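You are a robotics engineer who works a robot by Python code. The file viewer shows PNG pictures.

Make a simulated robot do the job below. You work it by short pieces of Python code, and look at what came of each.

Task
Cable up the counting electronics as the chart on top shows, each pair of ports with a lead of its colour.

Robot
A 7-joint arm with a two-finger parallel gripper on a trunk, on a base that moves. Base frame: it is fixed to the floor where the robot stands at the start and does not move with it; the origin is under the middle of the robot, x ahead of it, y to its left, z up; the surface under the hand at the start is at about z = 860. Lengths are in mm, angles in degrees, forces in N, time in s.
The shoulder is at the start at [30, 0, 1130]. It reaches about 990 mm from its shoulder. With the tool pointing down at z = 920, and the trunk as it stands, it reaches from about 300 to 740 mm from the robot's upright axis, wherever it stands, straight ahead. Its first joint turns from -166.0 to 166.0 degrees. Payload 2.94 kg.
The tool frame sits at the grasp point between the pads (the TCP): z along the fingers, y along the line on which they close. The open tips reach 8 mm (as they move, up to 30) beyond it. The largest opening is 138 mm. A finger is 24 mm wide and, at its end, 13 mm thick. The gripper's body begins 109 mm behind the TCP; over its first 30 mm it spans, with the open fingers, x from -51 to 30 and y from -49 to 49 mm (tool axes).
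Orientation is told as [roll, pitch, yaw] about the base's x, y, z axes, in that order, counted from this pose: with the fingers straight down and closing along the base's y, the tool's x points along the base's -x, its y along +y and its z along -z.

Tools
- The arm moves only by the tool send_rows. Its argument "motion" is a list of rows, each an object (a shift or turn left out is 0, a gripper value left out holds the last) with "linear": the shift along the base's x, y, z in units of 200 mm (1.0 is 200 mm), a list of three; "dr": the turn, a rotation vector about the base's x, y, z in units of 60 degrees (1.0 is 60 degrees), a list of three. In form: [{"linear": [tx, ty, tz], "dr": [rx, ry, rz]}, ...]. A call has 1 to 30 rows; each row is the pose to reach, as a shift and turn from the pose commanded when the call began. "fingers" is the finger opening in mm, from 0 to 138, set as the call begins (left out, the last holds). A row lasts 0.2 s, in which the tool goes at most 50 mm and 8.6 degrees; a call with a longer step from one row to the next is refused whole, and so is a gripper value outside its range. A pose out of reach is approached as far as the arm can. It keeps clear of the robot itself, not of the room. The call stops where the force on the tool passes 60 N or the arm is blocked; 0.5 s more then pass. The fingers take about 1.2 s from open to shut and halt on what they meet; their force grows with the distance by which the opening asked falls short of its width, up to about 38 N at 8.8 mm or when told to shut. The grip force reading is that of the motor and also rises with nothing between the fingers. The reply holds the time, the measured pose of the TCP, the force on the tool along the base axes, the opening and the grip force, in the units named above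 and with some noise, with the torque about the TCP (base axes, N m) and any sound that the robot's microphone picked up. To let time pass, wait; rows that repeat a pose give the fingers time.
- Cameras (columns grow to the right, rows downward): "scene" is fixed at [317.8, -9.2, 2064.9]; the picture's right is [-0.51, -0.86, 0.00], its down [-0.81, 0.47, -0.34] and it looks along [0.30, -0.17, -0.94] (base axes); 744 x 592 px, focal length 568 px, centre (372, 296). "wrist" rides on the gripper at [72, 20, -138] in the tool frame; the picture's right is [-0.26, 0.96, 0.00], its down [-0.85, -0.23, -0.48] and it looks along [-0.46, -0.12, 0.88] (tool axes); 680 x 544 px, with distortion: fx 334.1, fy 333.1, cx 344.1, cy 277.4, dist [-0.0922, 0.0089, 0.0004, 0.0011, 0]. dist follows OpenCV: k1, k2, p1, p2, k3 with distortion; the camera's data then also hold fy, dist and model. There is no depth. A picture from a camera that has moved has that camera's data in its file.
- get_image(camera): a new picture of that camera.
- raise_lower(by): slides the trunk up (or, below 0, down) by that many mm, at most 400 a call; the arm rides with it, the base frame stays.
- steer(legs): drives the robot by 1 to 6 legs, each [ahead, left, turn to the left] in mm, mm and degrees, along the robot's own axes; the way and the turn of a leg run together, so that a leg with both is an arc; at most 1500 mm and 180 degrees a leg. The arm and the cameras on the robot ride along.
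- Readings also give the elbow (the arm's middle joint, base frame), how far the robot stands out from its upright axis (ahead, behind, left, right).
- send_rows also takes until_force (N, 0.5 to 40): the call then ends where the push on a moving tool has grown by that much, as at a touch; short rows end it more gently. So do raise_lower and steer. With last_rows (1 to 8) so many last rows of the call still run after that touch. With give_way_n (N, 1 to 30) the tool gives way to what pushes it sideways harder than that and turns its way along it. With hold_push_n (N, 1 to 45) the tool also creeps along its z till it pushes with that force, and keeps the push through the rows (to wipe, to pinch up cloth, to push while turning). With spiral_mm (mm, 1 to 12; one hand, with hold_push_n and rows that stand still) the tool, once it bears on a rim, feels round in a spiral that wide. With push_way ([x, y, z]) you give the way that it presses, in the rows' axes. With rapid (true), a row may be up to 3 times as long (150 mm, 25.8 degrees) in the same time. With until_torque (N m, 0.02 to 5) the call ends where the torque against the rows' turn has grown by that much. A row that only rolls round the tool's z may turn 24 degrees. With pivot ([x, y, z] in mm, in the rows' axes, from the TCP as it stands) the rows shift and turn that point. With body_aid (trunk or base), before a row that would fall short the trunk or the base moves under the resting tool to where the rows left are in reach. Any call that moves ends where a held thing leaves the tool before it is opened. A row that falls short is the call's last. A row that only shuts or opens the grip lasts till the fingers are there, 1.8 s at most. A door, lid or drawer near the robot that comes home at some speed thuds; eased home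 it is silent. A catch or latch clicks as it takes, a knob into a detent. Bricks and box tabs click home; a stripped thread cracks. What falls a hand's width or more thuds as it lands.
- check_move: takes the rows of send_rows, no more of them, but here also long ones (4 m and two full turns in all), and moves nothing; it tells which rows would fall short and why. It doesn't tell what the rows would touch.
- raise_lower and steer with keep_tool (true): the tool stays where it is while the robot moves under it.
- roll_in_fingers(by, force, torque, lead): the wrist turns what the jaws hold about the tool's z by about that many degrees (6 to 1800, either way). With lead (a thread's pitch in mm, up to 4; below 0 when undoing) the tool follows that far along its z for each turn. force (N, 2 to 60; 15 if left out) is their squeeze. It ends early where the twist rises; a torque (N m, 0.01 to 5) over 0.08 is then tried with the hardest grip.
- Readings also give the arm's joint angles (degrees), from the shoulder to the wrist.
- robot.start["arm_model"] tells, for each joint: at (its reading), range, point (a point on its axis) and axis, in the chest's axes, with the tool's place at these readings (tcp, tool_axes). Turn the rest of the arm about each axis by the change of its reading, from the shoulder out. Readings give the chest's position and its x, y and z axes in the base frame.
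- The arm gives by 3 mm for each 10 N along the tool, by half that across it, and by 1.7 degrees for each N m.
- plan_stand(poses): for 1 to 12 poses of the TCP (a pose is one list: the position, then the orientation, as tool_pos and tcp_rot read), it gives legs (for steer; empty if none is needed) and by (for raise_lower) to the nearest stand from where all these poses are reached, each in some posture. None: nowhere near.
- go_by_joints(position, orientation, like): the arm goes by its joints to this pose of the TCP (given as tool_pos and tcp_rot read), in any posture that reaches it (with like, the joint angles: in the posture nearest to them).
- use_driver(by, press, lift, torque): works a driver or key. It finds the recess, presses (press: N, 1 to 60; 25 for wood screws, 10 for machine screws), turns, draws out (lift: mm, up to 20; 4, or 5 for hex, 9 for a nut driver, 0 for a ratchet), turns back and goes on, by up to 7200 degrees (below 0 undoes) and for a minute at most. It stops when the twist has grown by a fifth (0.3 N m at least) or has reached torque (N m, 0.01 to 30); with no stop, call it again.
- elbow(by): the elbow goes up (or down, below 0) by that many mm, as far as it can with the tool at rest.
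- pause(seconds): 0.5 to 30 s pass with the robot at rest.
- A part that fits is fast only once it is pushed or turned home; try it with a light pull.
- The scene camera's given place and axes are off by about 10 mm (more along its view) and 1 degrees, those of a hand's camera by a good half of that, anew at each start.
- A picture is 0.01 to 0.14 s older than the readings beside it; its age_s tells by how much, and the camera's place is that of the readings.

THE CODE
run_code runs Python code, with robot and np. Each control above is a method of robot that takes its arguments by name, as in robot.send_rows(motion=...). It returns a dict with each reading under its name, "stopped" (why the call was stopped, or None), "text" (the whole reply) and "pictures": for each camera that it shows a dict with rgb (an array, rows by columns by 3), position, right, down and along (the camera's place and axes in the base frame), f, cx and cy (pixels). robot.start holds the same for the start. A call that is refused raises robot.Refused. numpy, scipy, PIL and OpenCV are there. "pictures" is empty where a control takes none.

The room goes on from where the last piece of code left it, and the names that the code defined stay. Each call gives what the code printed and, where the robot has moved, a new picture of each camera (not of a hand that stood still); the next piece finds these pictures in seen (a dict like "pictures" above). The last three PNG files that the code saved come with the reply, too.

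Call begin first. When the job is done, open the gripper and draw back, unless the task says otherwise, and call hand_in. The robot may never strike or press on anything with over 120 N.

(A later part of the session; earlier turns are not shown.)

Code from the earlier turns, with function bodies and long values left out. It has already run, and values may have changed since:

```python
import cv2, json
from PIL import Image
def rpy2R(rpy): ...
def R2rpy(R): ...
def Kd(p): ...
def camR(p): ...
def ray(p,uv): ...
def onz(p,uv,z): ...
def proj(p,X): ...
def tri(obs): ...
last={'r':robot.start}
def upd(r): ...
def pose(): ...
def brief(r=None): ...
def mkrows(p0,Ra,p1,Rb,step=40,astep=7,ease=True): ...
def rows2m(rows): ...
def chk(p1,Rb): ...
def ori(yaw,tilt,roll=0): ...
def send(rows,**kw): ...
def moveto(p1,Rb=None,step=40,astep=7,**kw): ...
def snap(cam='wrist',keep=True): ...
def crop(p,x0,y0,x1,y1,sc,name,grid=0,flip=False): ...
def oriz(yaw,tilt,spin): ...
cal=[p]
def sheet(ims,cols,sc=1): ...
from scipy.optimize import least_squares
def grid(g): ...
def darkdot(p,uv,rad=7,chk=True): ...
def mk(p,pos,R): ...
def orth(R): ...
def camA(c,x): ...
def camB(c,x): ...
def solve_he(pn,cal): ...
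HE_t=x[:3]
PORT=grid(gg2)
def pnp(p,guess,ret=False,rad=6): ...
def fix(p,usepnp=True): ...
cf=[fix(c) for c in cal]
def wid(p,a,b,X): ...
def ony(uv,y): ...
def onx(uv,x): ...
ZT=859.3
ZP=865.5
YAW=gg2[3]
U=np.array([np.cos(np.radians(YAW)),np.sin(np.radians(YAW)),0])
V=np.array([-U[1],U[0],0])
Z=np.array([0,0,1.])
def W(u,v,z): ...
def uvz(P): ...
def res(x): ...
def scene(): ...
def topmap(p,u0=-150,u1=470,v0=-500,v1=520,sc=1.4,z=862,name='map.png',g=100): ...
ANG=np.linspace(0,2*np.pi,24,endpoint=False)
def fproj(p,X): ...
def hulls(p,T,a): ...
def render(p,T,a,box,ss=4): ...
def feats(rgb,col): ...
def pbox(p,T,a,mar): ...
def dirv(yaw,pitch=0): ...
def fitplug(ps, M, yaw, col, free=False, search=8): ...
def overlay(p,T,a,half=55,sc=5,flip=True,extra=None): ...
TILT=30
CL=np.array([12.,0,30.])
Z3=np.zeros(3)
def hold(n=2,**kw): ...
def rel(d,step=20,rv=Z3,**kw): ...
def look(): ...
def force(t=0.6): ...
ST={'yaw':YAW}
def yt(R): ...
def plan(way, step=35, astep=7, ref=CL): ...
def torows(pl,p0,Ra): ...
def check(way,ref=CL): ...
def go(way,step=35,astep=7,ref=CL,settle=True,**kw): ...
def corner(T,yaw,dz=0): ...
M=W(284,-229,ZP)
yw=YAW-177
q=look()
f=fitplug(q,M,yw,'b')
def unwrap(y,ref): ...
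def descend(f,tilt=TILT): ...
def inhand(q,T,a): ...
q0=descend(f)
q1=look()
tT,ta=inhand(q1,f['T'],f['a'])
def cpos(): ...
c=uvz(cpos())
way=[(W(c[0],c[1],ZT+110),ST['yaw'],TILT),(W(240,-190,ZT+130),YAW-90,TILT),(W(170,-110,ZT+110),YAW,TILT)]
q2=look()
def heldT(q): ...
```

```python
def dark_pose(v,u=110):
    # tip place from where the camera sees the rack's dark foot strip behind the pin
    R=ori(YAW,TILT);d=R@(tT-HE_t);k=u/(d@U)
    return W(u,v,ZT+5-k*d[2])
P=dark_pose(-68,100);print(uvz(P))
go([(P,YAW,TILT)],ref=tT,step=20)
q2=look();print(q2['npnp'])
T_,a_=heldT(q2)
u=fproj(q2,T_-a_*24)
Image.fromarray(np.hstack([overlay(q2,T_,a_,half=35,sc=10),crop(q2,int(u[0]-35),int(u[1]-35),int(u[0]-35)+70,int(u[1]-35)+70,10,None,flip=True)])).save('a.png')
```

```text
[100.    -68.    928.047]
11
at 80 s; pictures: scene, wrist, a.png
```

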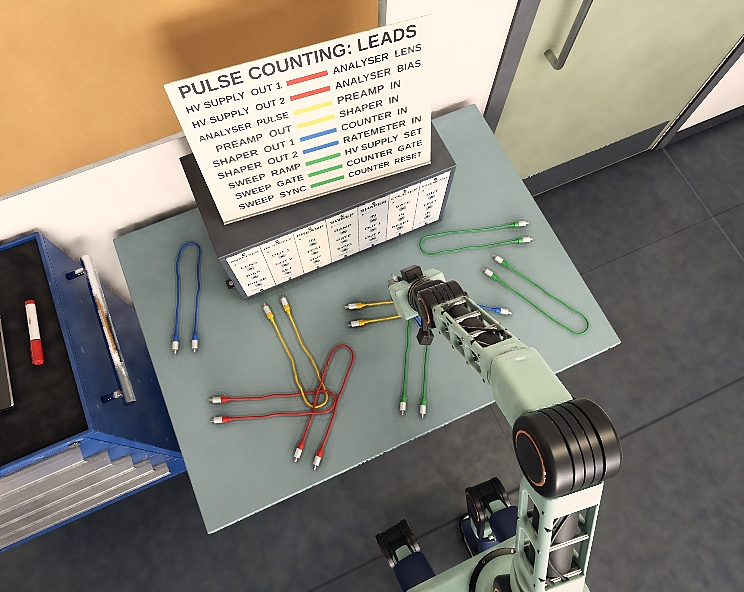

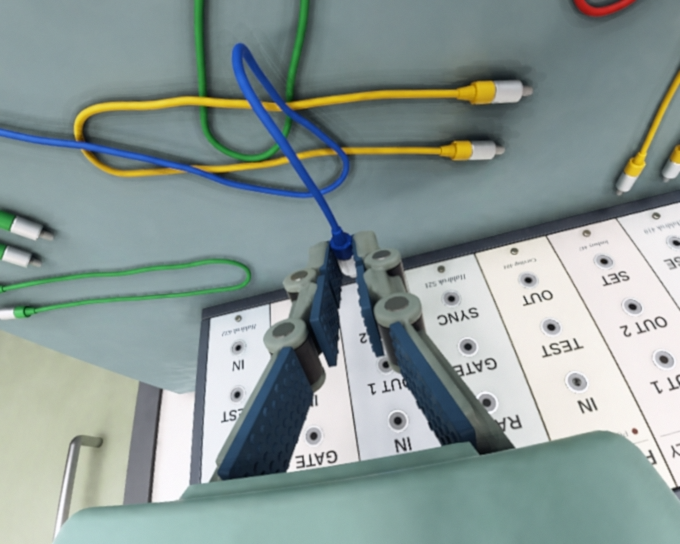

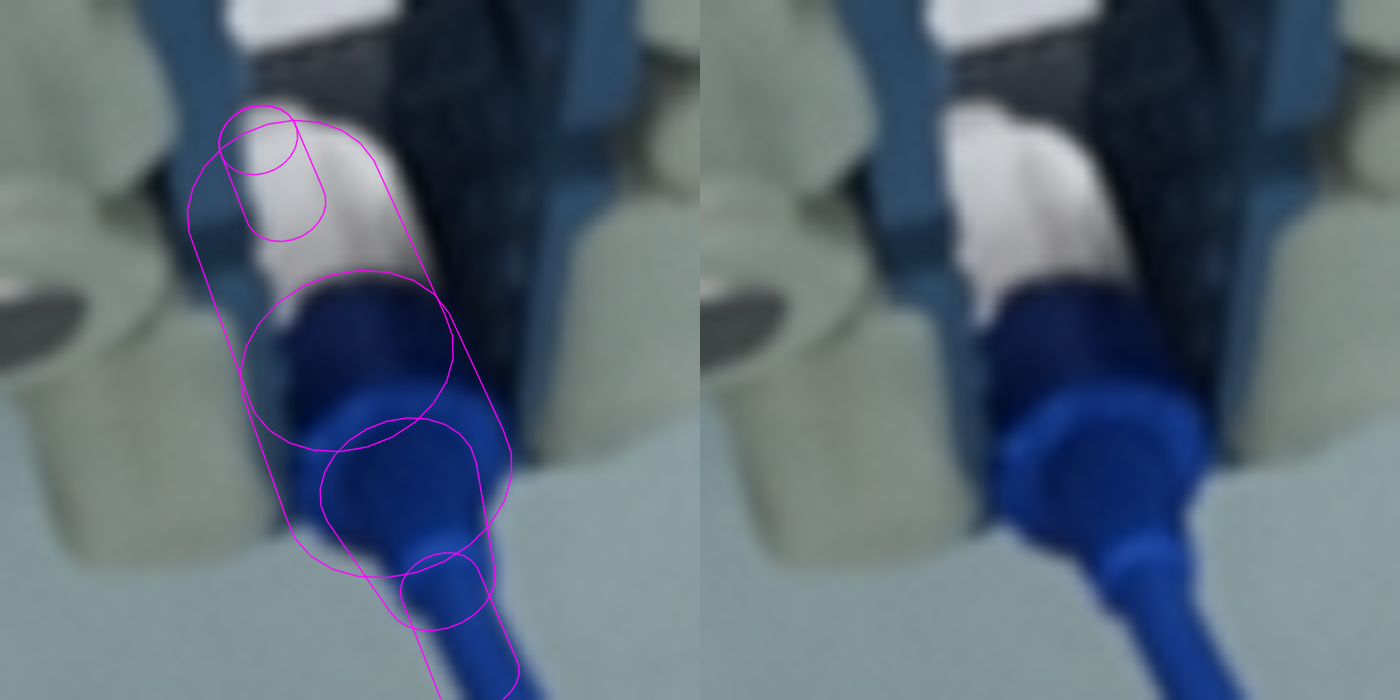

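```python
tT[1]=-0.8
def tiperr(q,port):
    T,a=heldT(q);d=T-port;return np.array([-d@U,d@V,d[2]]),np.degrees([a@V,a[2]])
def align(port,u=5,tol=0.45,n=6):
    for i in range(n):
        q=look();e,an=tiperr(q,port)
        print('  align',e,an,q['npnp'])
        if np.hypot(e[1],e[2])<tol and abs(e[0]-u)<2 and np.abs(an).max()<1.0: break
        d=U*(e[0]-u)-V*e[1]-Z*e[2];rv=Z3
        if np.abs(an).max()>0.6:
            rv=np.degrees(np.cross(heldT(q)[1],U));d=d-np.cross(np.radians(rv),q['TR']@tT)
        if i>1: d=d*0.7
        send([(d,rv)]*3)
    return q
port=PORT[4][2]
go([(port-U*40,YAW,TILT),(port-U*8,YAW,TILT)],ref=tT,step=15);brief()
q=align(port)
Image.fromarray(overlay(q,*heldT(q),half=40,sc=8,extra=[port])).save('a.png')
```

```text
t 82.0 pos [741.7, -292.0, 940.0] rot [0.0, -30.1, -6.6] F [-0.1, -0.5, 0.8] T [-0.01, 0.03, 0.01] w 11.9 gf 38.2 
   q [13.5, 43.3, 9.4, 86.2, -6.9, 21.1, -2.2] el [318.9, -231.4, 1367.5] stopped: None
  align [ 8.438  0.03  -1.154] [-0.224 -0.057] 8
  align [ 5.32  -0.34  -0.189] [-0.231 -0.073] 9
at 83 s; pictures: scene, wrist, a.png
```

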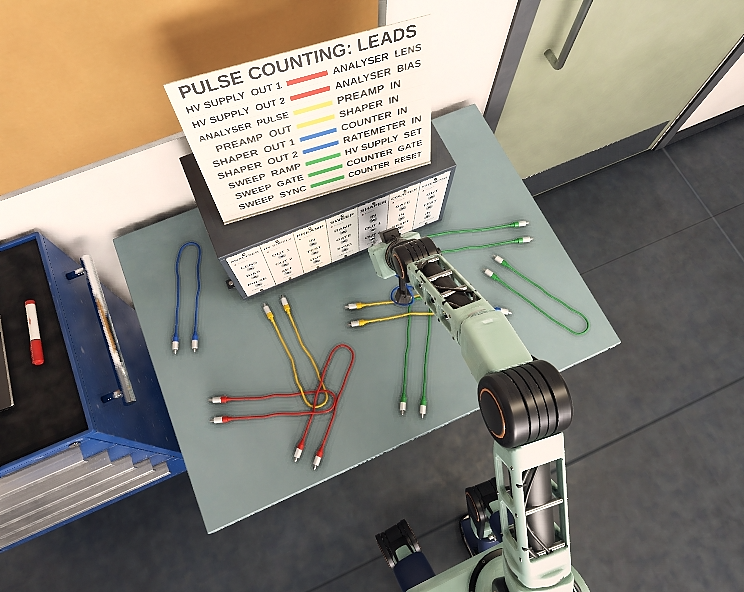

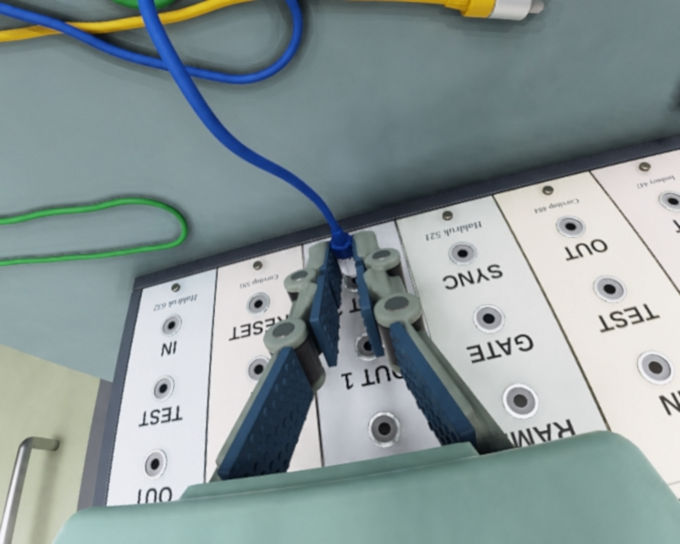

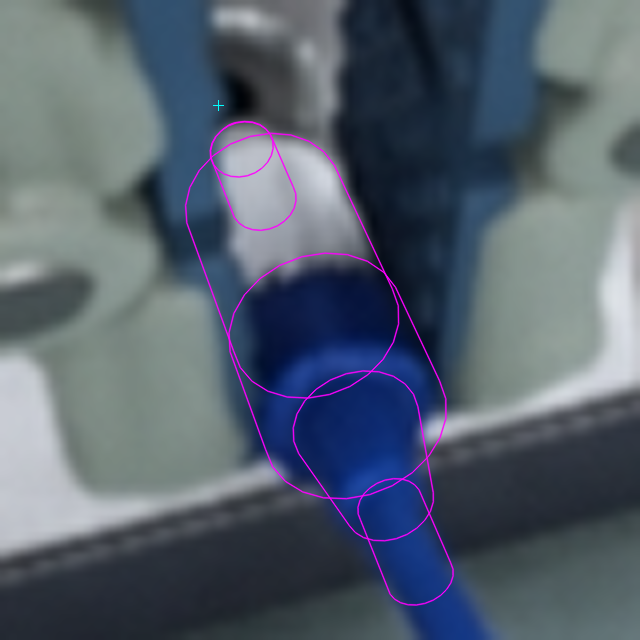

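```python
def Fr(F): F=np.array(F);return np.array([-F@U,F@V,F[2]])
def extra_text(r):
    return [l for l in r['text'].split('\n') if any(w in l.lower() for w in ('sound','click','thud','heard','microph'))]
for i in range(14):
    r=send([(U*1.5,Z3)]*3);q=look();e,an=tiperr(q,port);F=Fr(r['wrist_force'])
    print(i,e,an,F,r['torque'],r['gripper_width'],extra_text(r),[k for k in r if 'sound' in k])
    if F[0]>12 or e[0]<-10: break
Image.fromarray(overlay(q,*heldT(q),half=40,sc=8,extra=[port])).save('a.png')
```

```text
0 [ 3.808  0.04  -0.076] [-0.229 -0.071] [-0.277 -0.673  0.1  ] [0.01, 0.0, -0.02] 11.9 [] []
1 [ 2.286 -0.584 -0.01 ] [-0.221 -0.091] [-0.022 -0.199  0.3  ] [0.02, -0.01, 0.04] 11.9 [] []
2 [ 1.07  -0.105 -0.171] [-0.228 -0.108] [ 0.154 -0.42  -0.5  ] [0.02, 0.01, 0.02] 11.9 [] []
3 [-1.242 -0.272 -0.181] [ 0.238 -0.171] [ 0.883 -0.2    0.6  ] [0.01, 0.04, -0.02] 11.9 [] []
4 [-1.846 -0.267 -0.151] [ 0.162 -0.255] [1.348 0.351 0.2  ] [0.0, 0.01, -0.01] 11.9 [] []
5 [-2.808 -0.242 -0.162] [ 0.161 -0.342] [ 3.951 -1.552  0.7  ] [-0.03, 0.11, -0.02] 11.9 [] []
6 [-3.313 -0.27  -0.17 ] [ 0.169 -0.409] [ 4.659 -0.625  0.5  ] [0.0, 0.09, -0.01] 11.9 [] []
7 [-4.295 -0.27  -0.167] [ 0.152 -0.58 ] [ 6.649  0.962 -0.1  ] [0.04, 0.18, 0.0] 11.9 [] []
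8 [-5.127 -0.26  -0.173] [ 0.167 -0.696] [ 7.123 -0.198  0.9  ] [-0.01, 0.18, 0.0] 11.9 [] []
9 [-5.572 -0.266 -0.165] [ 0.169 -0.797] [ 9.254 -0.036  1.1  ] [0.04, 0.21, -0.02] 11.9 [] []
10 [-6.131 -0.275 -0.173] [ 0.209 -0.891] [11.397  0.226  1.   ] [0.0, 0.26, -0.01] 11.9 [] []
11 [-9.529 -0.291 -0.223] [ 0.191 -0.709] [ 7.562 -1.657  0.7  ] [0.03, 0.2, -0.01] 11.9 ['heard: snap'] []
12 [-9.98  -0.298 -0.236] [ 0.19  -0.767] [ 9.065 -0.819  1.4  ] [0.02, 0.22, -0.06] 11.9 [] []
13 [-9.981 -0.302 -0.243] [ 0.222 -0.889] [10.402 -0.567  1.7  ] [0.04, 0.22, 0.01] 11.9 [] []
at 93 s; pictures: scene, wrist, a.png
```

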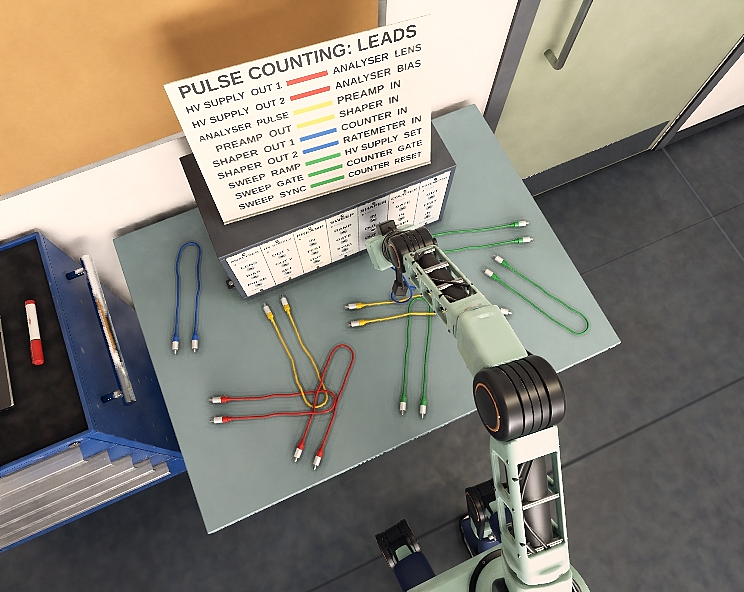

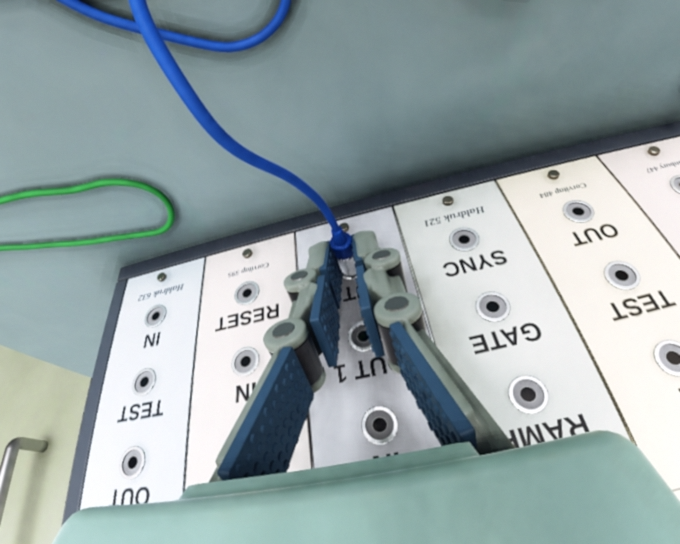

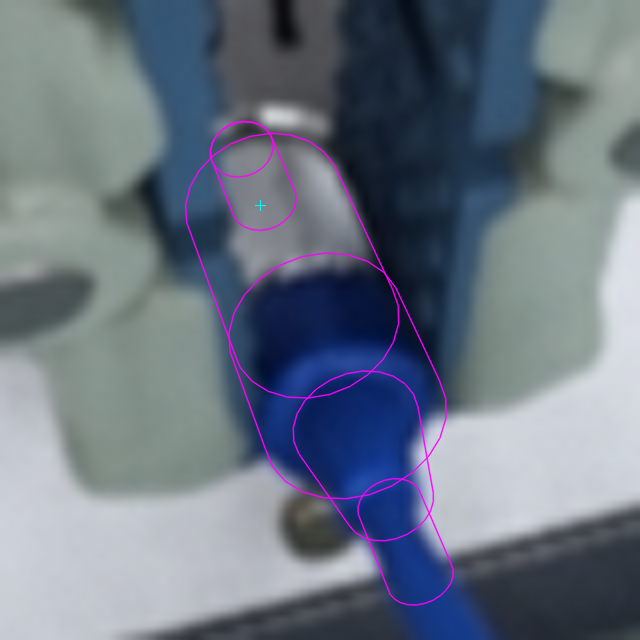

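```python
for i in range(12):
    r=send([(-U*(2 if i<3 else 1),Z3)]*3);q=look();e,an=tiperr(q,port);F=Fr(r['wrist_force'])
    print(i,e,an,F,r['torque'],r['gripper_width'],extra_text(r))
    if F[0]<-2.5 or e[0]>-8.5: break
```

```text
0 [-9.998 -0.305 -0.246] [ 0.201 -0.784] [9.398 0.351 1.5  ] [0.02, 0.19, 0.01] 11.9 []
1 [-10.009  -0.301  -0.223] [ 0.199 -0.531] [ 5.278 -0.494 -0.6  ] [0.0, 0.11, 0.0] 11.9 []
2 [-10.012  -0.297  -0.191] [ 0.219 -0.267] [ 0.651 -0.476 -1.5  ] [0.02, 0.03, -0.02] 11.9 []
3 [-10.015  -0.3    -0.174] [ 0.315 -0.167] [-0.186  1.027 -0.4  ] [0.02, 0.06, 0.04] 11.9 []
4 [-10.02   -0.311  -0.16 ] [ 0.323 -0.004] [-3.09   1.153  0.3  ] [0.04, -0.06, 0.04] 11.9 []
at 97 s; pictures: scene, wrist
```

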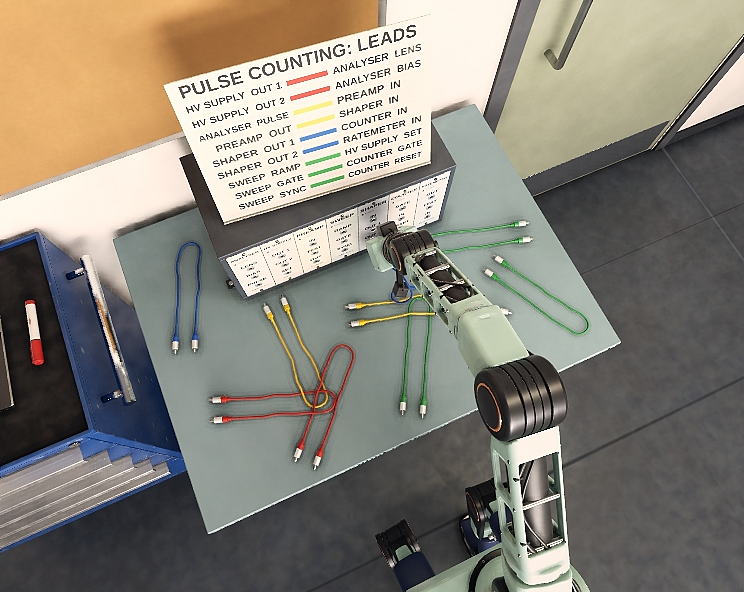

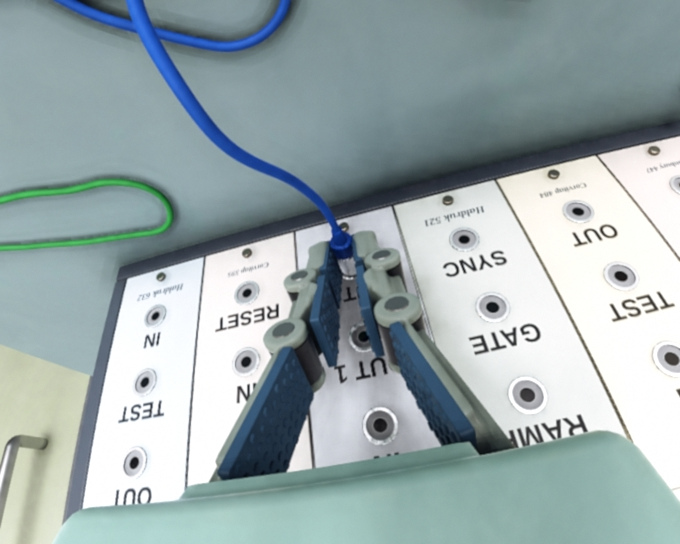

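```python
def release():
    hold(3,fingers=26)
    p,R=pose();rel(-R[:,2]*45-U*5,step=10)
    q=look();return q
send([(U*2,Z3)]*2);brief()
q=release();brief()
Image.fromarray(overlay(q,port+U*9.8,U,half=50,sc=7)).save('a.png')
PARK=(W(330,-60,ZT+260),YAW,TILT)
go([(W(130,-68,ZT+200),YAW,TILT),(W(200,-120,ZT+220),YAW,10)]);brief()
q=look();topmap(q,name='b.png');topmap(scene());
```

```text
t 97.0 pos [760.7, -295.9, 941.6] rot [-0.1, -30.1, -6.1] F [-0.2, 0.3, 0.4] T [0.03, 0.0, 0.05] w 11.9 gf 37.8 
   q [13.4, 45.9, 9.8, 81.1, -6.9, 23.8, -3.0] el [327.6, -234.0, 1353.8] stopped: None
t 99.4 pos [733.5, -292.6, 980.9] rot [-0.1, -30.2, -6.2] F [0.3, -0.4, 0.2] T [0.02, 0.02, 0.01] w 25.7 gf 0.0 
   q [14.9, 38.6, 10.8, 87.4, -6.1, 24.8, -3.5] el [296.2, -229.0, 1390.4] stopped: None
t 101.5 pos [592.0, -329.5, 1110.4] rot [0.0, -9.7, -6.5] F [0.0, 0.2, -0.4] T [0.03, 0.0, 0.04] w 25.7 gf 0.2 
   q [22.7, 23.5, 12.1, 83.9, -3.1, 63.5, -10.5] el [216.6, -221.2, 1446.5] stopped: None
at 101 s; pictures: scene, wrist, a.png, b.png, map.png
```

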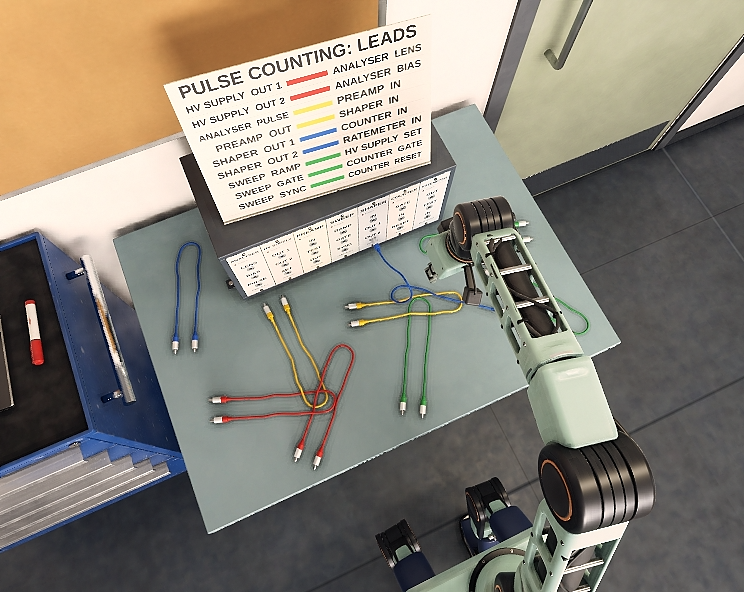

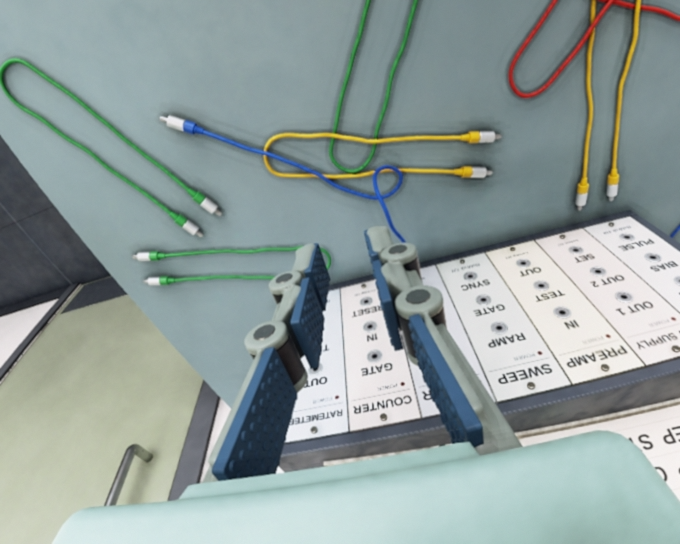

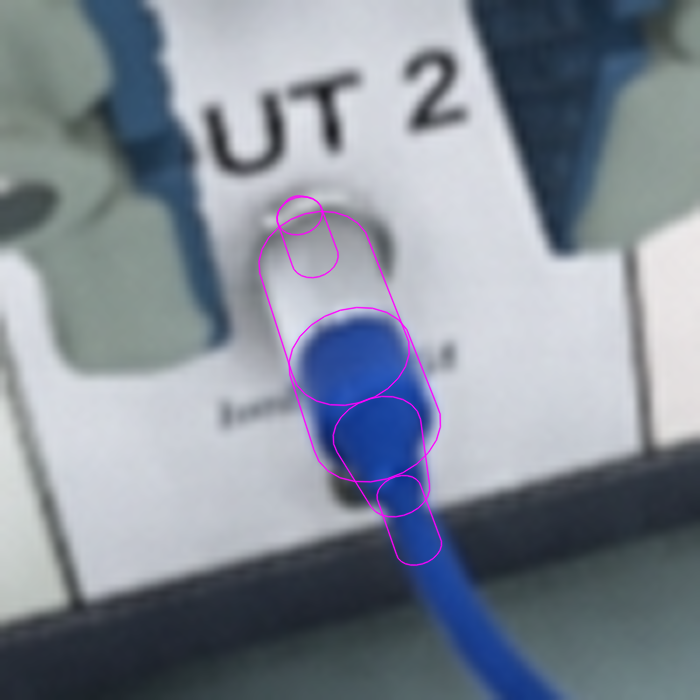

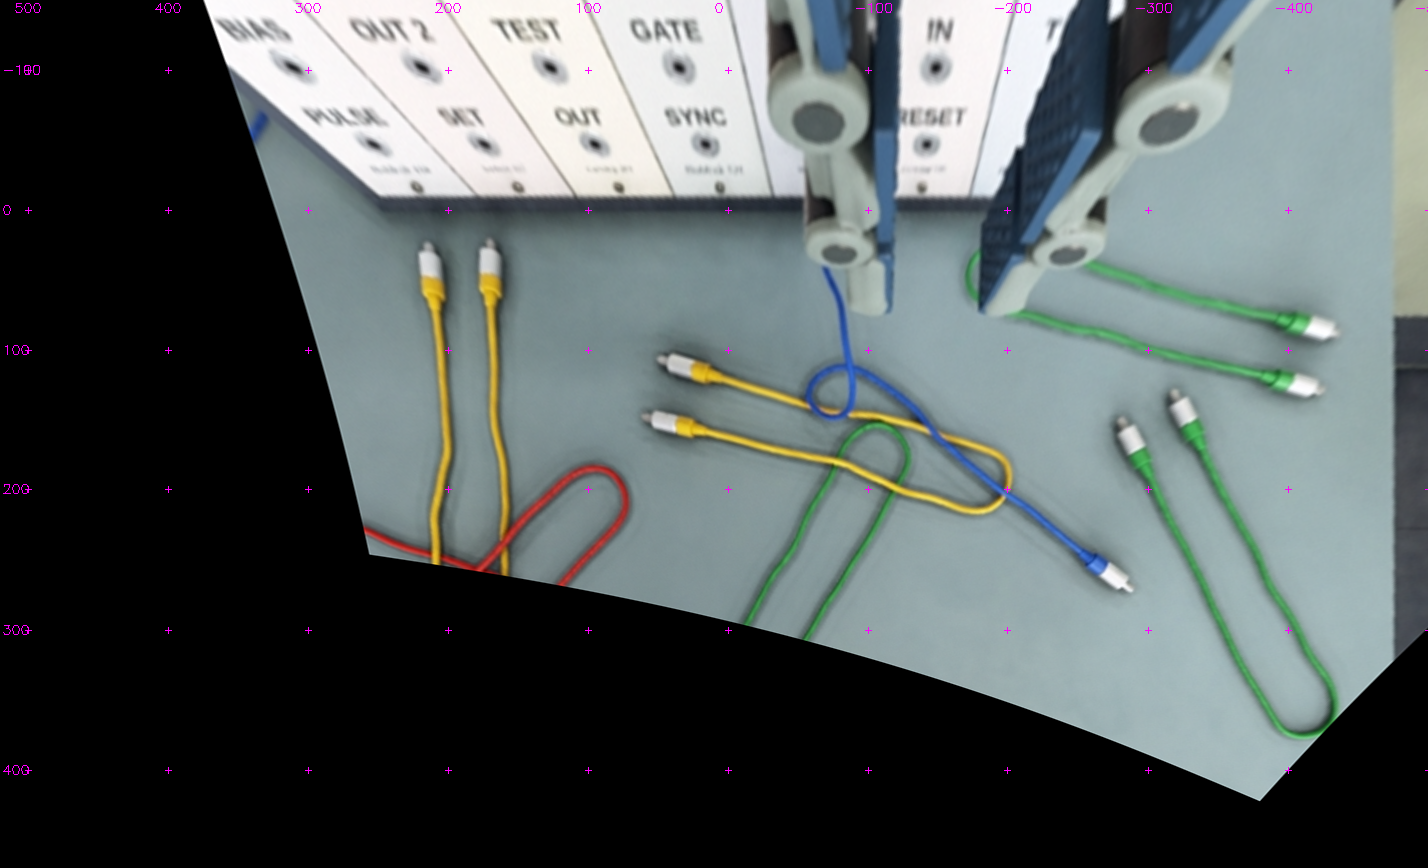

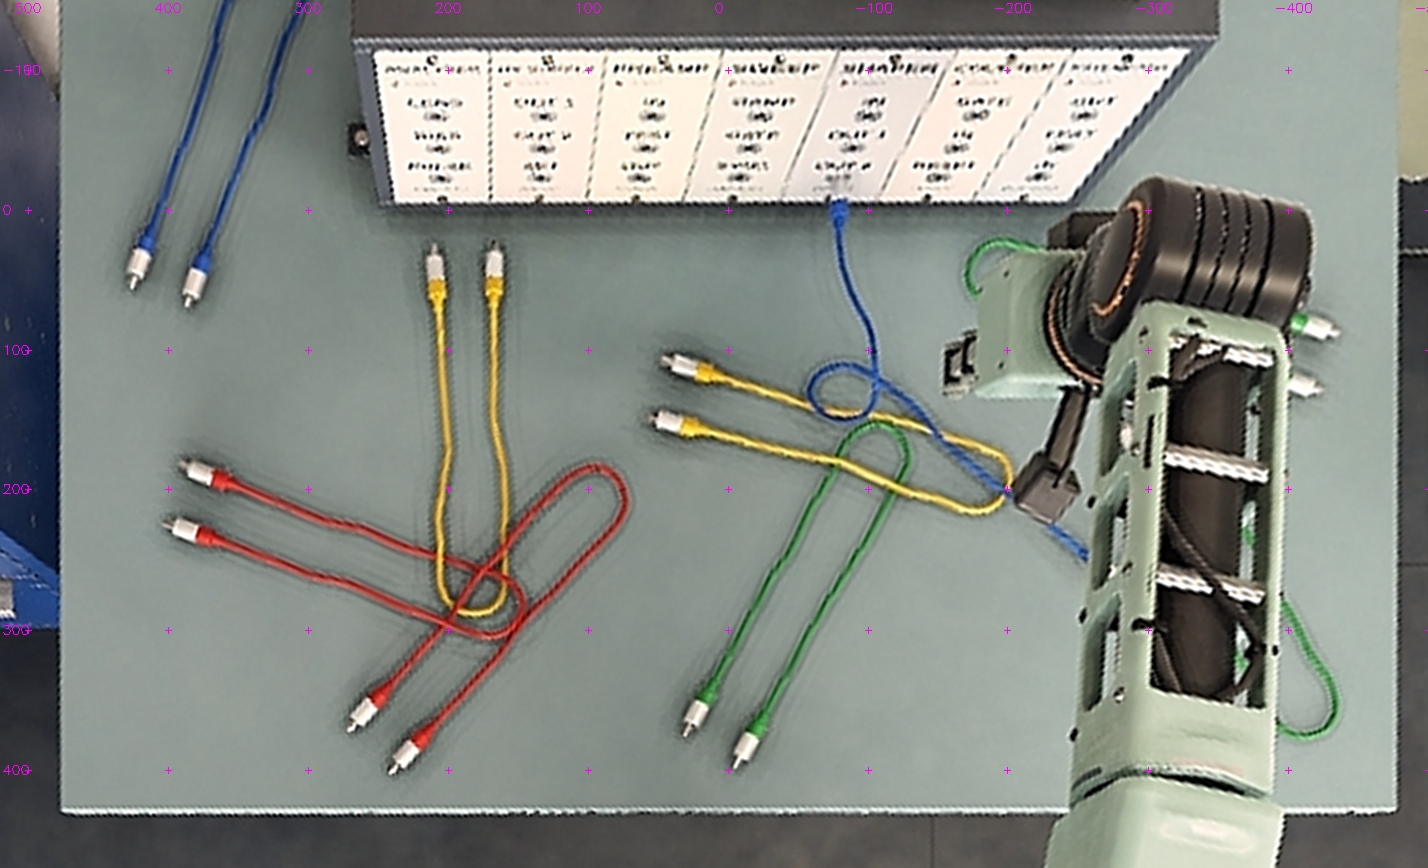

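```python
H={}
def hover(u,v,head,col,via=None,h=50,up=150,w=28,search=8):
    M=W(u,v,ZP);yw=YAW+head;T=M+dirv(yw)*26.4
    way=list(via or [])+[(corner(T,yw,up),yw,TILT),(corner(T,yw,h),yw,TILT)]
    t=check(way+[(corner(T,yw,0),yw,TILT)])
    if 'every row' not in t: raise RuntimeError(t)
    go(way,fingers=w)
    q=look();f=fitplug(q,M,yw,col,search=search);f['col']=col
    print('plug',uvz(f['M']),round(unwrap(f['yaw'],yw)-YAW,1),'q',round(f['q'],2),'joints',last['r']['joint angles'])
    H['f']=f;H['ims']=[overlay(q,f['T'],f['a'],half=50,sc=5)];H['q']=q
    Image.fromarray(H['ims'][0]).save('a.png')
    return f
def grasp(f=None):
    global tT,ta
    f=f or H['f']
    q0=descend(f)
    r=hold(3,fingers=0);print('width',r['gripper_width'],r['grasp_force'],r['wrist_force'])
    q1=look();tT,ta=inhand(q1,f['T'],f['a']);print('in hand',tT,ta)
    tT[1]=-0.8;ta=np.array([ta[0],0,ta[2]]);ta/=np.linalg.norm(ta)
    # height from the touch, not from the noisy reading
    c=q1['Tp']+q1['TR']@CL
    if abs(c[2]-859.6)<1.5: tT=tT+(q1['TR'].T@Z)*(c[2]-859.7)*0.7
    H['ims']+=[overlay(q1,*heldT(q1),half=50,sc=5)]
    Image.fromarray(np.hstack(H['ims'])).save('a.png')
    if not 10.8<r['gripper_width']<12.8: raise RuntimeError('odd width')
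def inspect(name='b.png',extra=None):
    q=look();T_,a_=heldT(q);u=fproj(q,T_-a_*24);x0,y0=int(u[0]-35),int(u[1]-35)
    Image.fromarray(np.hstack([overlay(q,T_,a_,half=35,sc=8,extra=extra),crop(q,x0,y0,x0+70,y0+70,8,None,flip=True)])).save(name);return q
f=hover(258,-270,-127,'b');assert f['q']>0.55
grasp()
c=uvz(cpos())
go([(W(c[0],c[1],ZT+90),ST['yaw'],TILT),(W(200,-240,ZT+90),YAW-50,TILT),(W(150,-204,ZT+80),YAW,TILT)],step=25,astep=6,settle=False)
go([(dark_pose(-204,100),YAW,TILT)],ref=tT,step=20);q=inspect();brief()
```

```text
plug [ 255.545 -266.329  865.5  ] -127.3 q 0.75 joints [2.7, 49.0, -20.3, 77.5, -14.2, 66.5, 116.4]
touch corner err [1.15  0.281 0.419] [-0.4, -0.1, 0.2]
width 11.3 38.1 [-0.1, 0.4, 0.1]
in hand [-21.228  -0.523  42.163] [-0.866  0.002  0.5  ]
t 118.4 pos [637.5, -417.5, 953.1] rot [-0.1, -29.5, -6.3] F [-0.2, -0.1, -0.5] T [-0.03, 0.01, 0.0] w 11.3 gf 37.7 
   q [50.5, 40.5, 36.6, 98.4, -28.2, 21.6, -2.7] el [216.6, -347.6, 1385.6] stopped: None
at 118 s; pictures: scene, wrist, a.png, b.png
```

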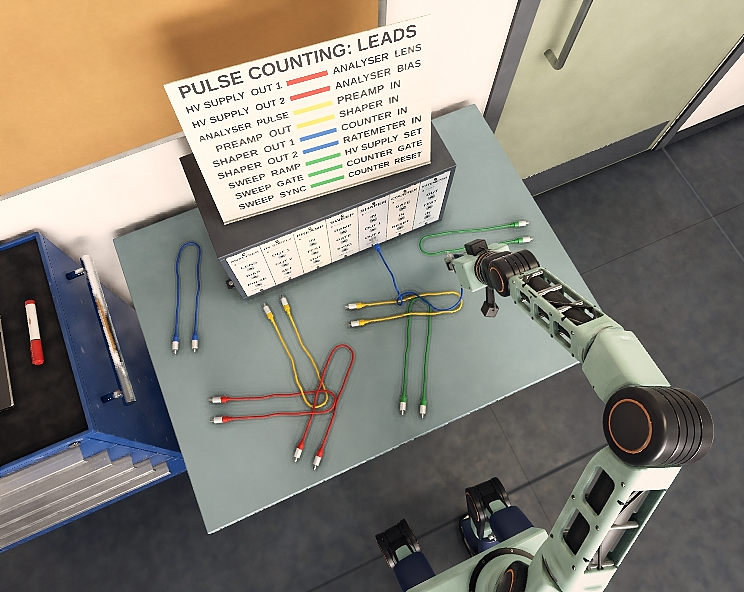

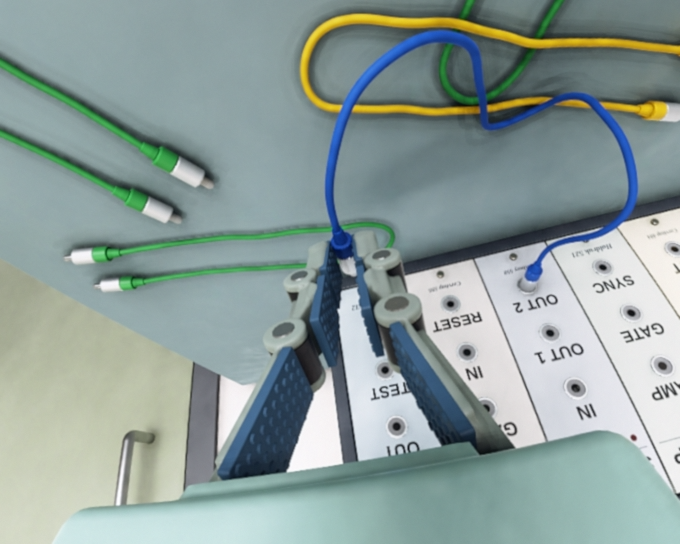

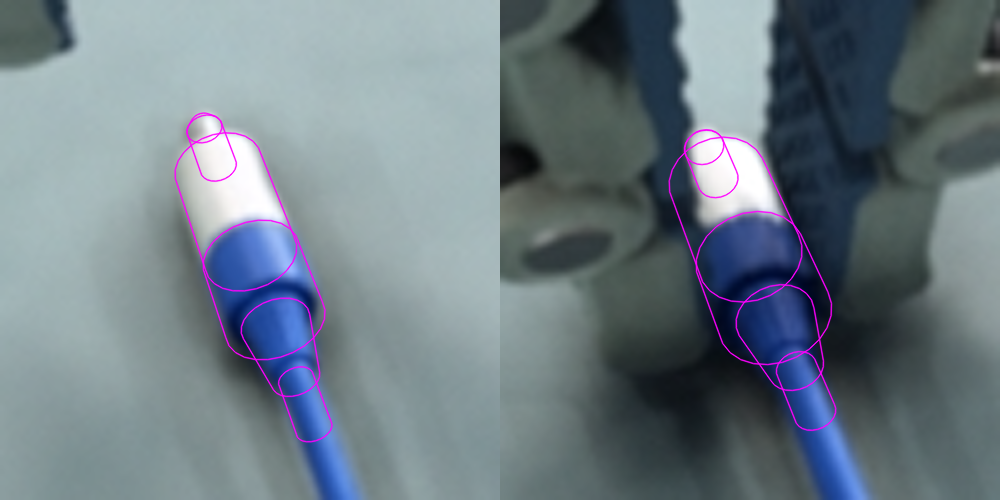

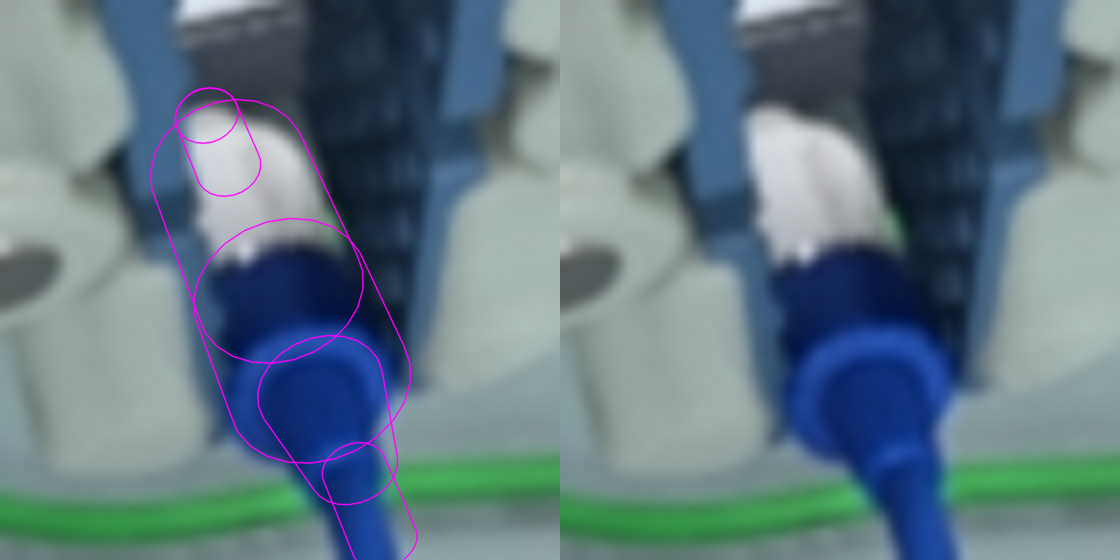

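```python
def nudge(du=0,dv=0,dz=0):
    global tT
    R=ori(YAW,TILT);tT=tT+R.T@(U*du+V*dv+Z*dz)
def insert(port,verbose=True):
    go([(port-U*35,YAW,TILT),(port-U*8,YAW,TILT)],ref=tT,step=15)
    q=align(port,u=4.5)
    im0=overlay(q,*heldT(q),half=40,sc=6,extra=[port]);Image.fromarray(im0).save('a.png')
    heard=False;f0=Fr(force(0.5))
    def step(d,n=3):
        nonlocal heard
        r=send([(U*d*min(1,(i+1)/(n-1)),Z3) for i in range(n)]);q=look();e,an=tiperr(q,port);F=Fr(r['wrist_force']);x=extra_text(r)
        if any('snap' in l for l in x): heard=True
        print('  ',e.round(1),an.round(1),F.round(1),r['gripper_width'],x);return e,F,q
    for i in range(14):
        e,F,q=step(2.5 if i<8 else 2)
        if F[0]>6.5 and e[0]>-1.5:
            rel(-U*12,step=3);raise RuntimeError('pin on the rim')
        if heard or F[0]>20: break
    if not heard: raise RuntimeError('no snap')
    e,F,q=step(1.5);e0=e[0]
    e,F,q=step(-max(2,F[0]*0.6),4)
    for i in range(8):
        if F[0]<-2.5 or e[0]>e0+1.5: break
        e,F,q=step(-1.5)
    ok=e[0]<e0+1.0 and F[0]<-2.5
    print('pull test',ok,'depth',round(e0,1),round(e[0],1))
    if not ok: raise RuntimeError('pull test failed')
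    send([(U*2.2,Z3)]*2)
    q=release()
    Image.fromarray(np.hstack([im0,overlay(q,port+U*9.4,U,half=40,sc=6)])).save('a.png')
    return q
nudge(du=-0.7,dz=-0.6)
q=insert(PORT[6][2])
go([(W(130,-204,ZT+200),YAW,TILT),(W(230,-250,ZT+220),YAW,10)]);brief()
q=look();topmap(q,name='b.png');
```

```text
align [ 8.145 -0.591  0.316] [-0.275  0.112] 4
  align [ 4.932 -0.799 -0.083] [-0.225  0.1  ] 0
  align [ 4.653  0.675 -0.217] [-0.298  0.124] 4
  align [3.034 0.22  0.817] [-0.225  0.1  ] 0
  align [ 4.52   0.677 -0.368] [-0.238  0.059] 4
  align [ 5.419 -0.048  0.017] [-0.225  0.1  ] 0
   [1.7 0.3 1.2] [-0.2  0.1] [-1.1  0.5 -0.2] 11.3 []
   [1.8 0.2 0.9] [-0.2  0.1] [-0.1  0.3  0.3] 11.3 []
   [-0.5 -0.6  0.4] [-0.1 -0.1] [3.9 0.3 0. ] 11.3 []
   [-2.1  0.1  1. ] [-0.1 -0.2] [5.8 0.4 0.7] 11.3 []
   [-4.3 -0.   1.2] [-0.4 -0.1] [8.9 0.  2.6] 11.3 []
   [-4.   0.2  0.4] [-0.2 -0.6] [10.5  1.3  2.5] 11.3 []
   [-7.4  0.6 -0.3] [-0.2 -0.3] [7.7 0.7 1.8] 11.3 ['heard: snap']
   [-7.4  0.5 -0.3] [-0.2 -0.7] [10.9  1.   0.4] 11.3 []
   [-7.4  0.6 -0.2] [-0.2  0.1] [-1.8 -1.4 -1.4] 11.3 []
   [-7.3  0.6 -0.2] [-0.2  0.4] [-4.  -1.4 -0.4] 11.3 []
pull test True depth -7.4 -7.3
t 137.0 pos [548.2, -454.1, 1109.7] rot [0.5, -10.1, -6.4] F [-0.3, 1.5, -0.5] T [-0.01, -0.04, -0.04] w 25.6 gf 0.0 
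   q [57.5, 32.4, 44.7, 78.9, -19.7, 68.2, -13.5] el [179.8, -325.2, 1420.1] stopped: None
at 137 s; pictures: scene, wrist, a.png, b.png
```

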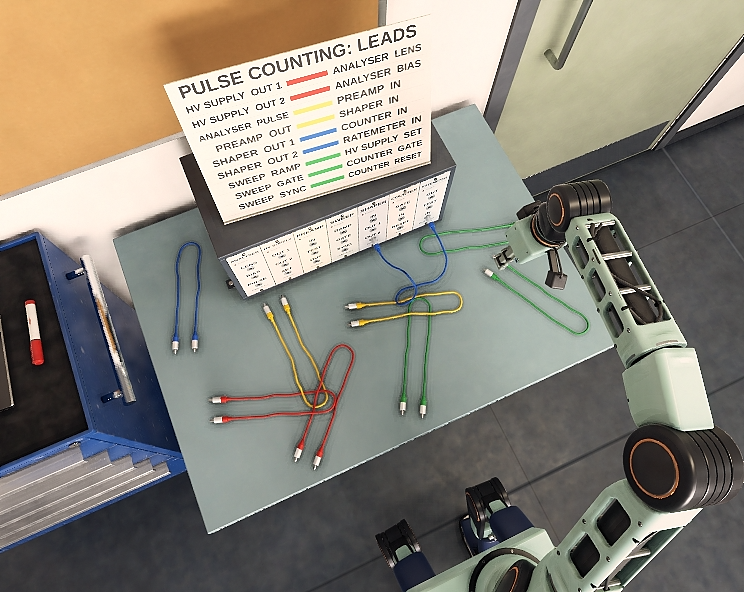

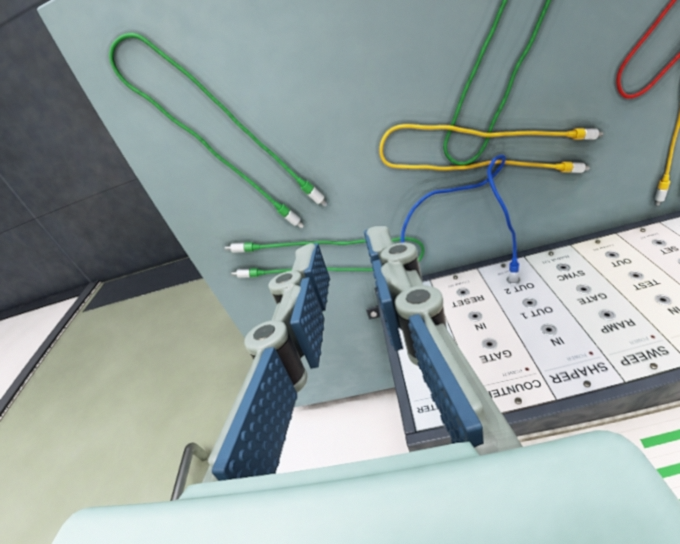

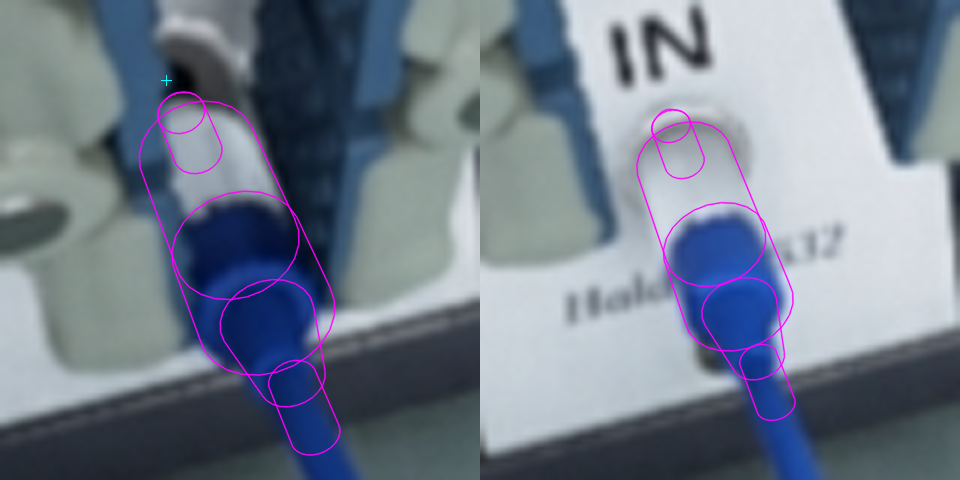

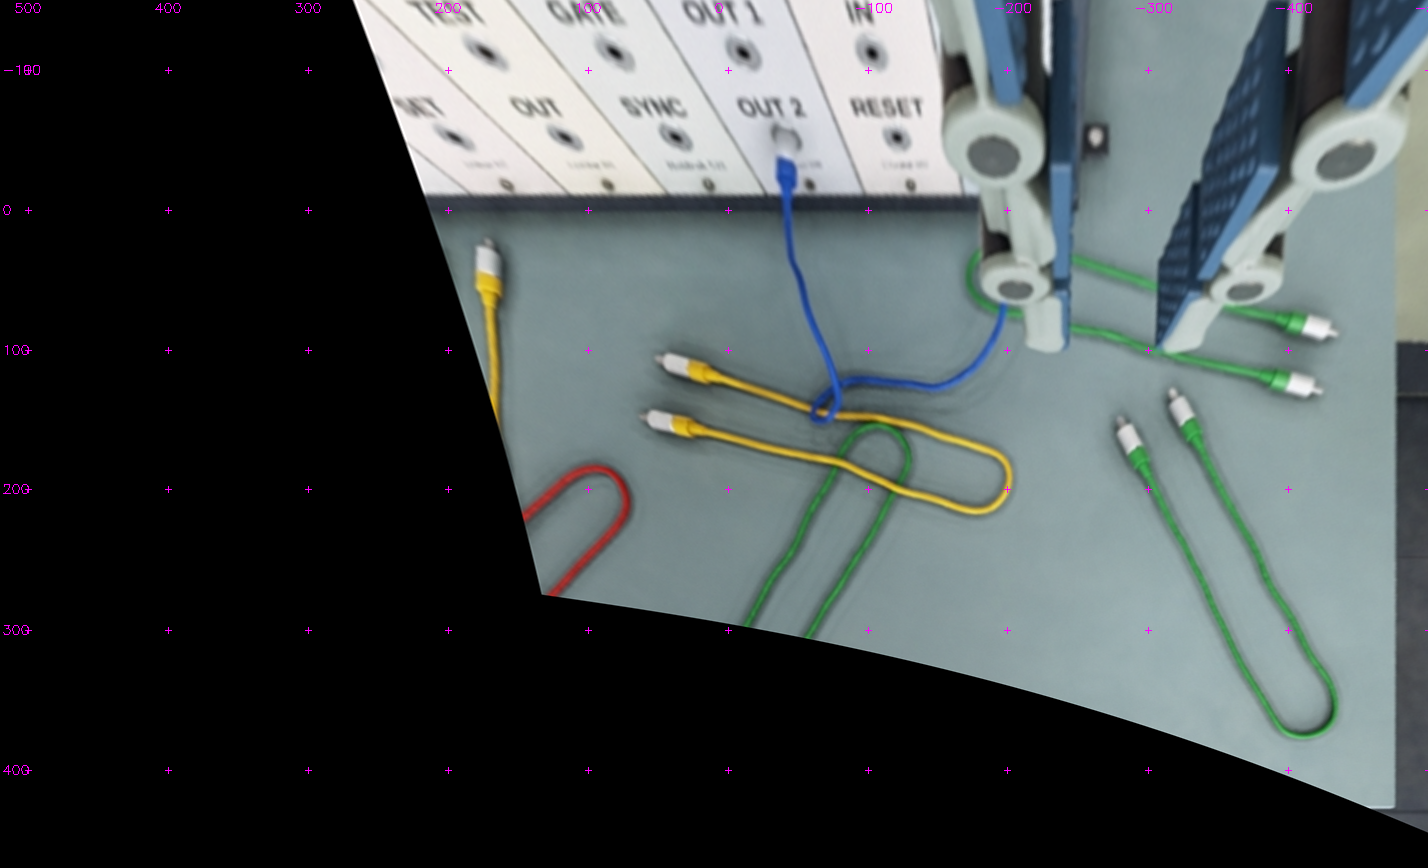

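```python
CIRC=np.outer(np.cos(ANG),V)+np.outer(np.sin(ANG),Z)
def dot2(p,guess,X,gray):
    # rectify the neighbourhood of a port into the panel plane and find the hole's centre there
    n=45;sc=0.4;g=(np.arange(n)-n//2)*sc
    if (X-guess['position'])@guess['along']<40: return None
    Xc=(X-guess['position'])@camR(guess)
    if np.hypot(*Xc[:2])/Xc[2]>1.7: return None
    off=np.zeros(2)
    for it in range(2):
        P=X+(g[None,:,None]+off[0])*V+(g[:,None,None]+off[1])*Z
        uv=fproj(guess,P).astype(np.float32)
        if uv.min()<0 or uv[...,0].max()>gray.shape[1]-1 or uv[...,1].max()>gray.shape[0]-1:
            if it==0 and (uv[8:-8,8:-8].min()<0 or uv[8:-8,8:-8,0].max()>gray.shape[1]-1 or uv[8:-8,8:-8,1].max()>gray.shape[0]-1): return None
        w=cv2.remap(gray,uv[...,0],uv[...,1],cv2.INTER_LINEAR,borderMode=cv2.BORDER_REPLICATE)
        xx,yy=np.meshgrid(g,g);rr=np.hypot(xx,yy)
        if it==0:
            b=cv2.GaussianBlur(w,(0,0),3);b[rr>5]=999;j,i=np.unravel_index(b.argmin(),b.shape);off=np.array([g[i],g[j]])
    lo=w[rr<1].mean();ring=w[(rr>4)&(rr<5.5)];hi=np.median(ring)
    if lo>90 or hi-lo<35 or np.percentile(ring,4)<lo+0.6*(hi-lo): return None
    wt=np.clip((lo+0.65*(hi-lo)-w)/(0.4*(hi-lo)),0,1)*(rr<4)
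    area=wt.sum()*sc*sc
    if not 10<area<32: return None
    c=off+[(wt*xx).sum()/wt.sum(),(wt*yy).sum()/wt.sum()]
    return fproj(guess,X+c[0]*V+c[1]*Z)
def pnp(p,guess):
    G=PORT.reshape(-1,3);gray=p['rgb'].astype(np.float32).mean(2)
    ob=[(j,dot2(p,guess,X,gray)) for j,X in enumerate(G)];ob=[(j,d) for j,d in ob if d is not None]
    for it in range(3):
        if len(ob)<3: return None
        idx=[j for j,d in ob];D=np.array([d for j,d in ob])
        def res(x): return np.r_[((fproj(camA(guess,x),G[idx])-D)/0.1).ravel(),x[:3]/0.8,x[3:]/0.1]
        o=least_squares(res,np.zeros(6),loss='soft_l1' if it<2 else 'linear',f_scale=2)
        e=np.linalg.norm(o.fun[:-6].reshape(-1,2),axis=1)*0.1
        if it<2: ob=[b for b,ee in zip(ob,e) if ee<0.6]
    if np.abs(o.x[:3]).max()>4: return None
    q=camA(guess,o.x);q['npnp']=len(ob);q['epnp']=float(np.sqrt(np.mean(e**2)));q['dx']=o.x
    return q
for c,o_ in zip(cal,cf):
    q=fix(c);print(q['npnp'],o_['npnp'],round(q['epnp'],3),q['Tp']-o_['Tp'])
f=hover(168,-291,25,'g');
```

```text
16 15 0.057 [-0.044 -0.034 -0.034]
15 15 0.058 [ 0.008  0.005 -0.038]
18 18 0.054 [0.026 0.018 0.022]
14 14 0.055 [-0.016 -0.006  0.005]
20 15 0.071 [-0.024 -0.032  0.019]
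20 20 0.062 [0.025 0.005 0.024]
18 18 0.064 [0.02  0.009 0.008]
12 12 0.048 [ 0.008  0.001 -0.026]
9 9 0.055 [-0.014  0.096  0.058]
13 12 0.068 [ 0.014 -0.001 -0.01 ]
17 17 0.044 [-0.01   0.014  0.011]
10 10 0.06 [0.01  0.016 0.037]
plug [ 173.587 -290.229  865.5  ] 27.5 q 0.89 joints [70.6, 55.4, 51.7, 84.9, -21.2, 40.3, -50.3]
at 139 s; pictures: scene, wrist, a.png
```

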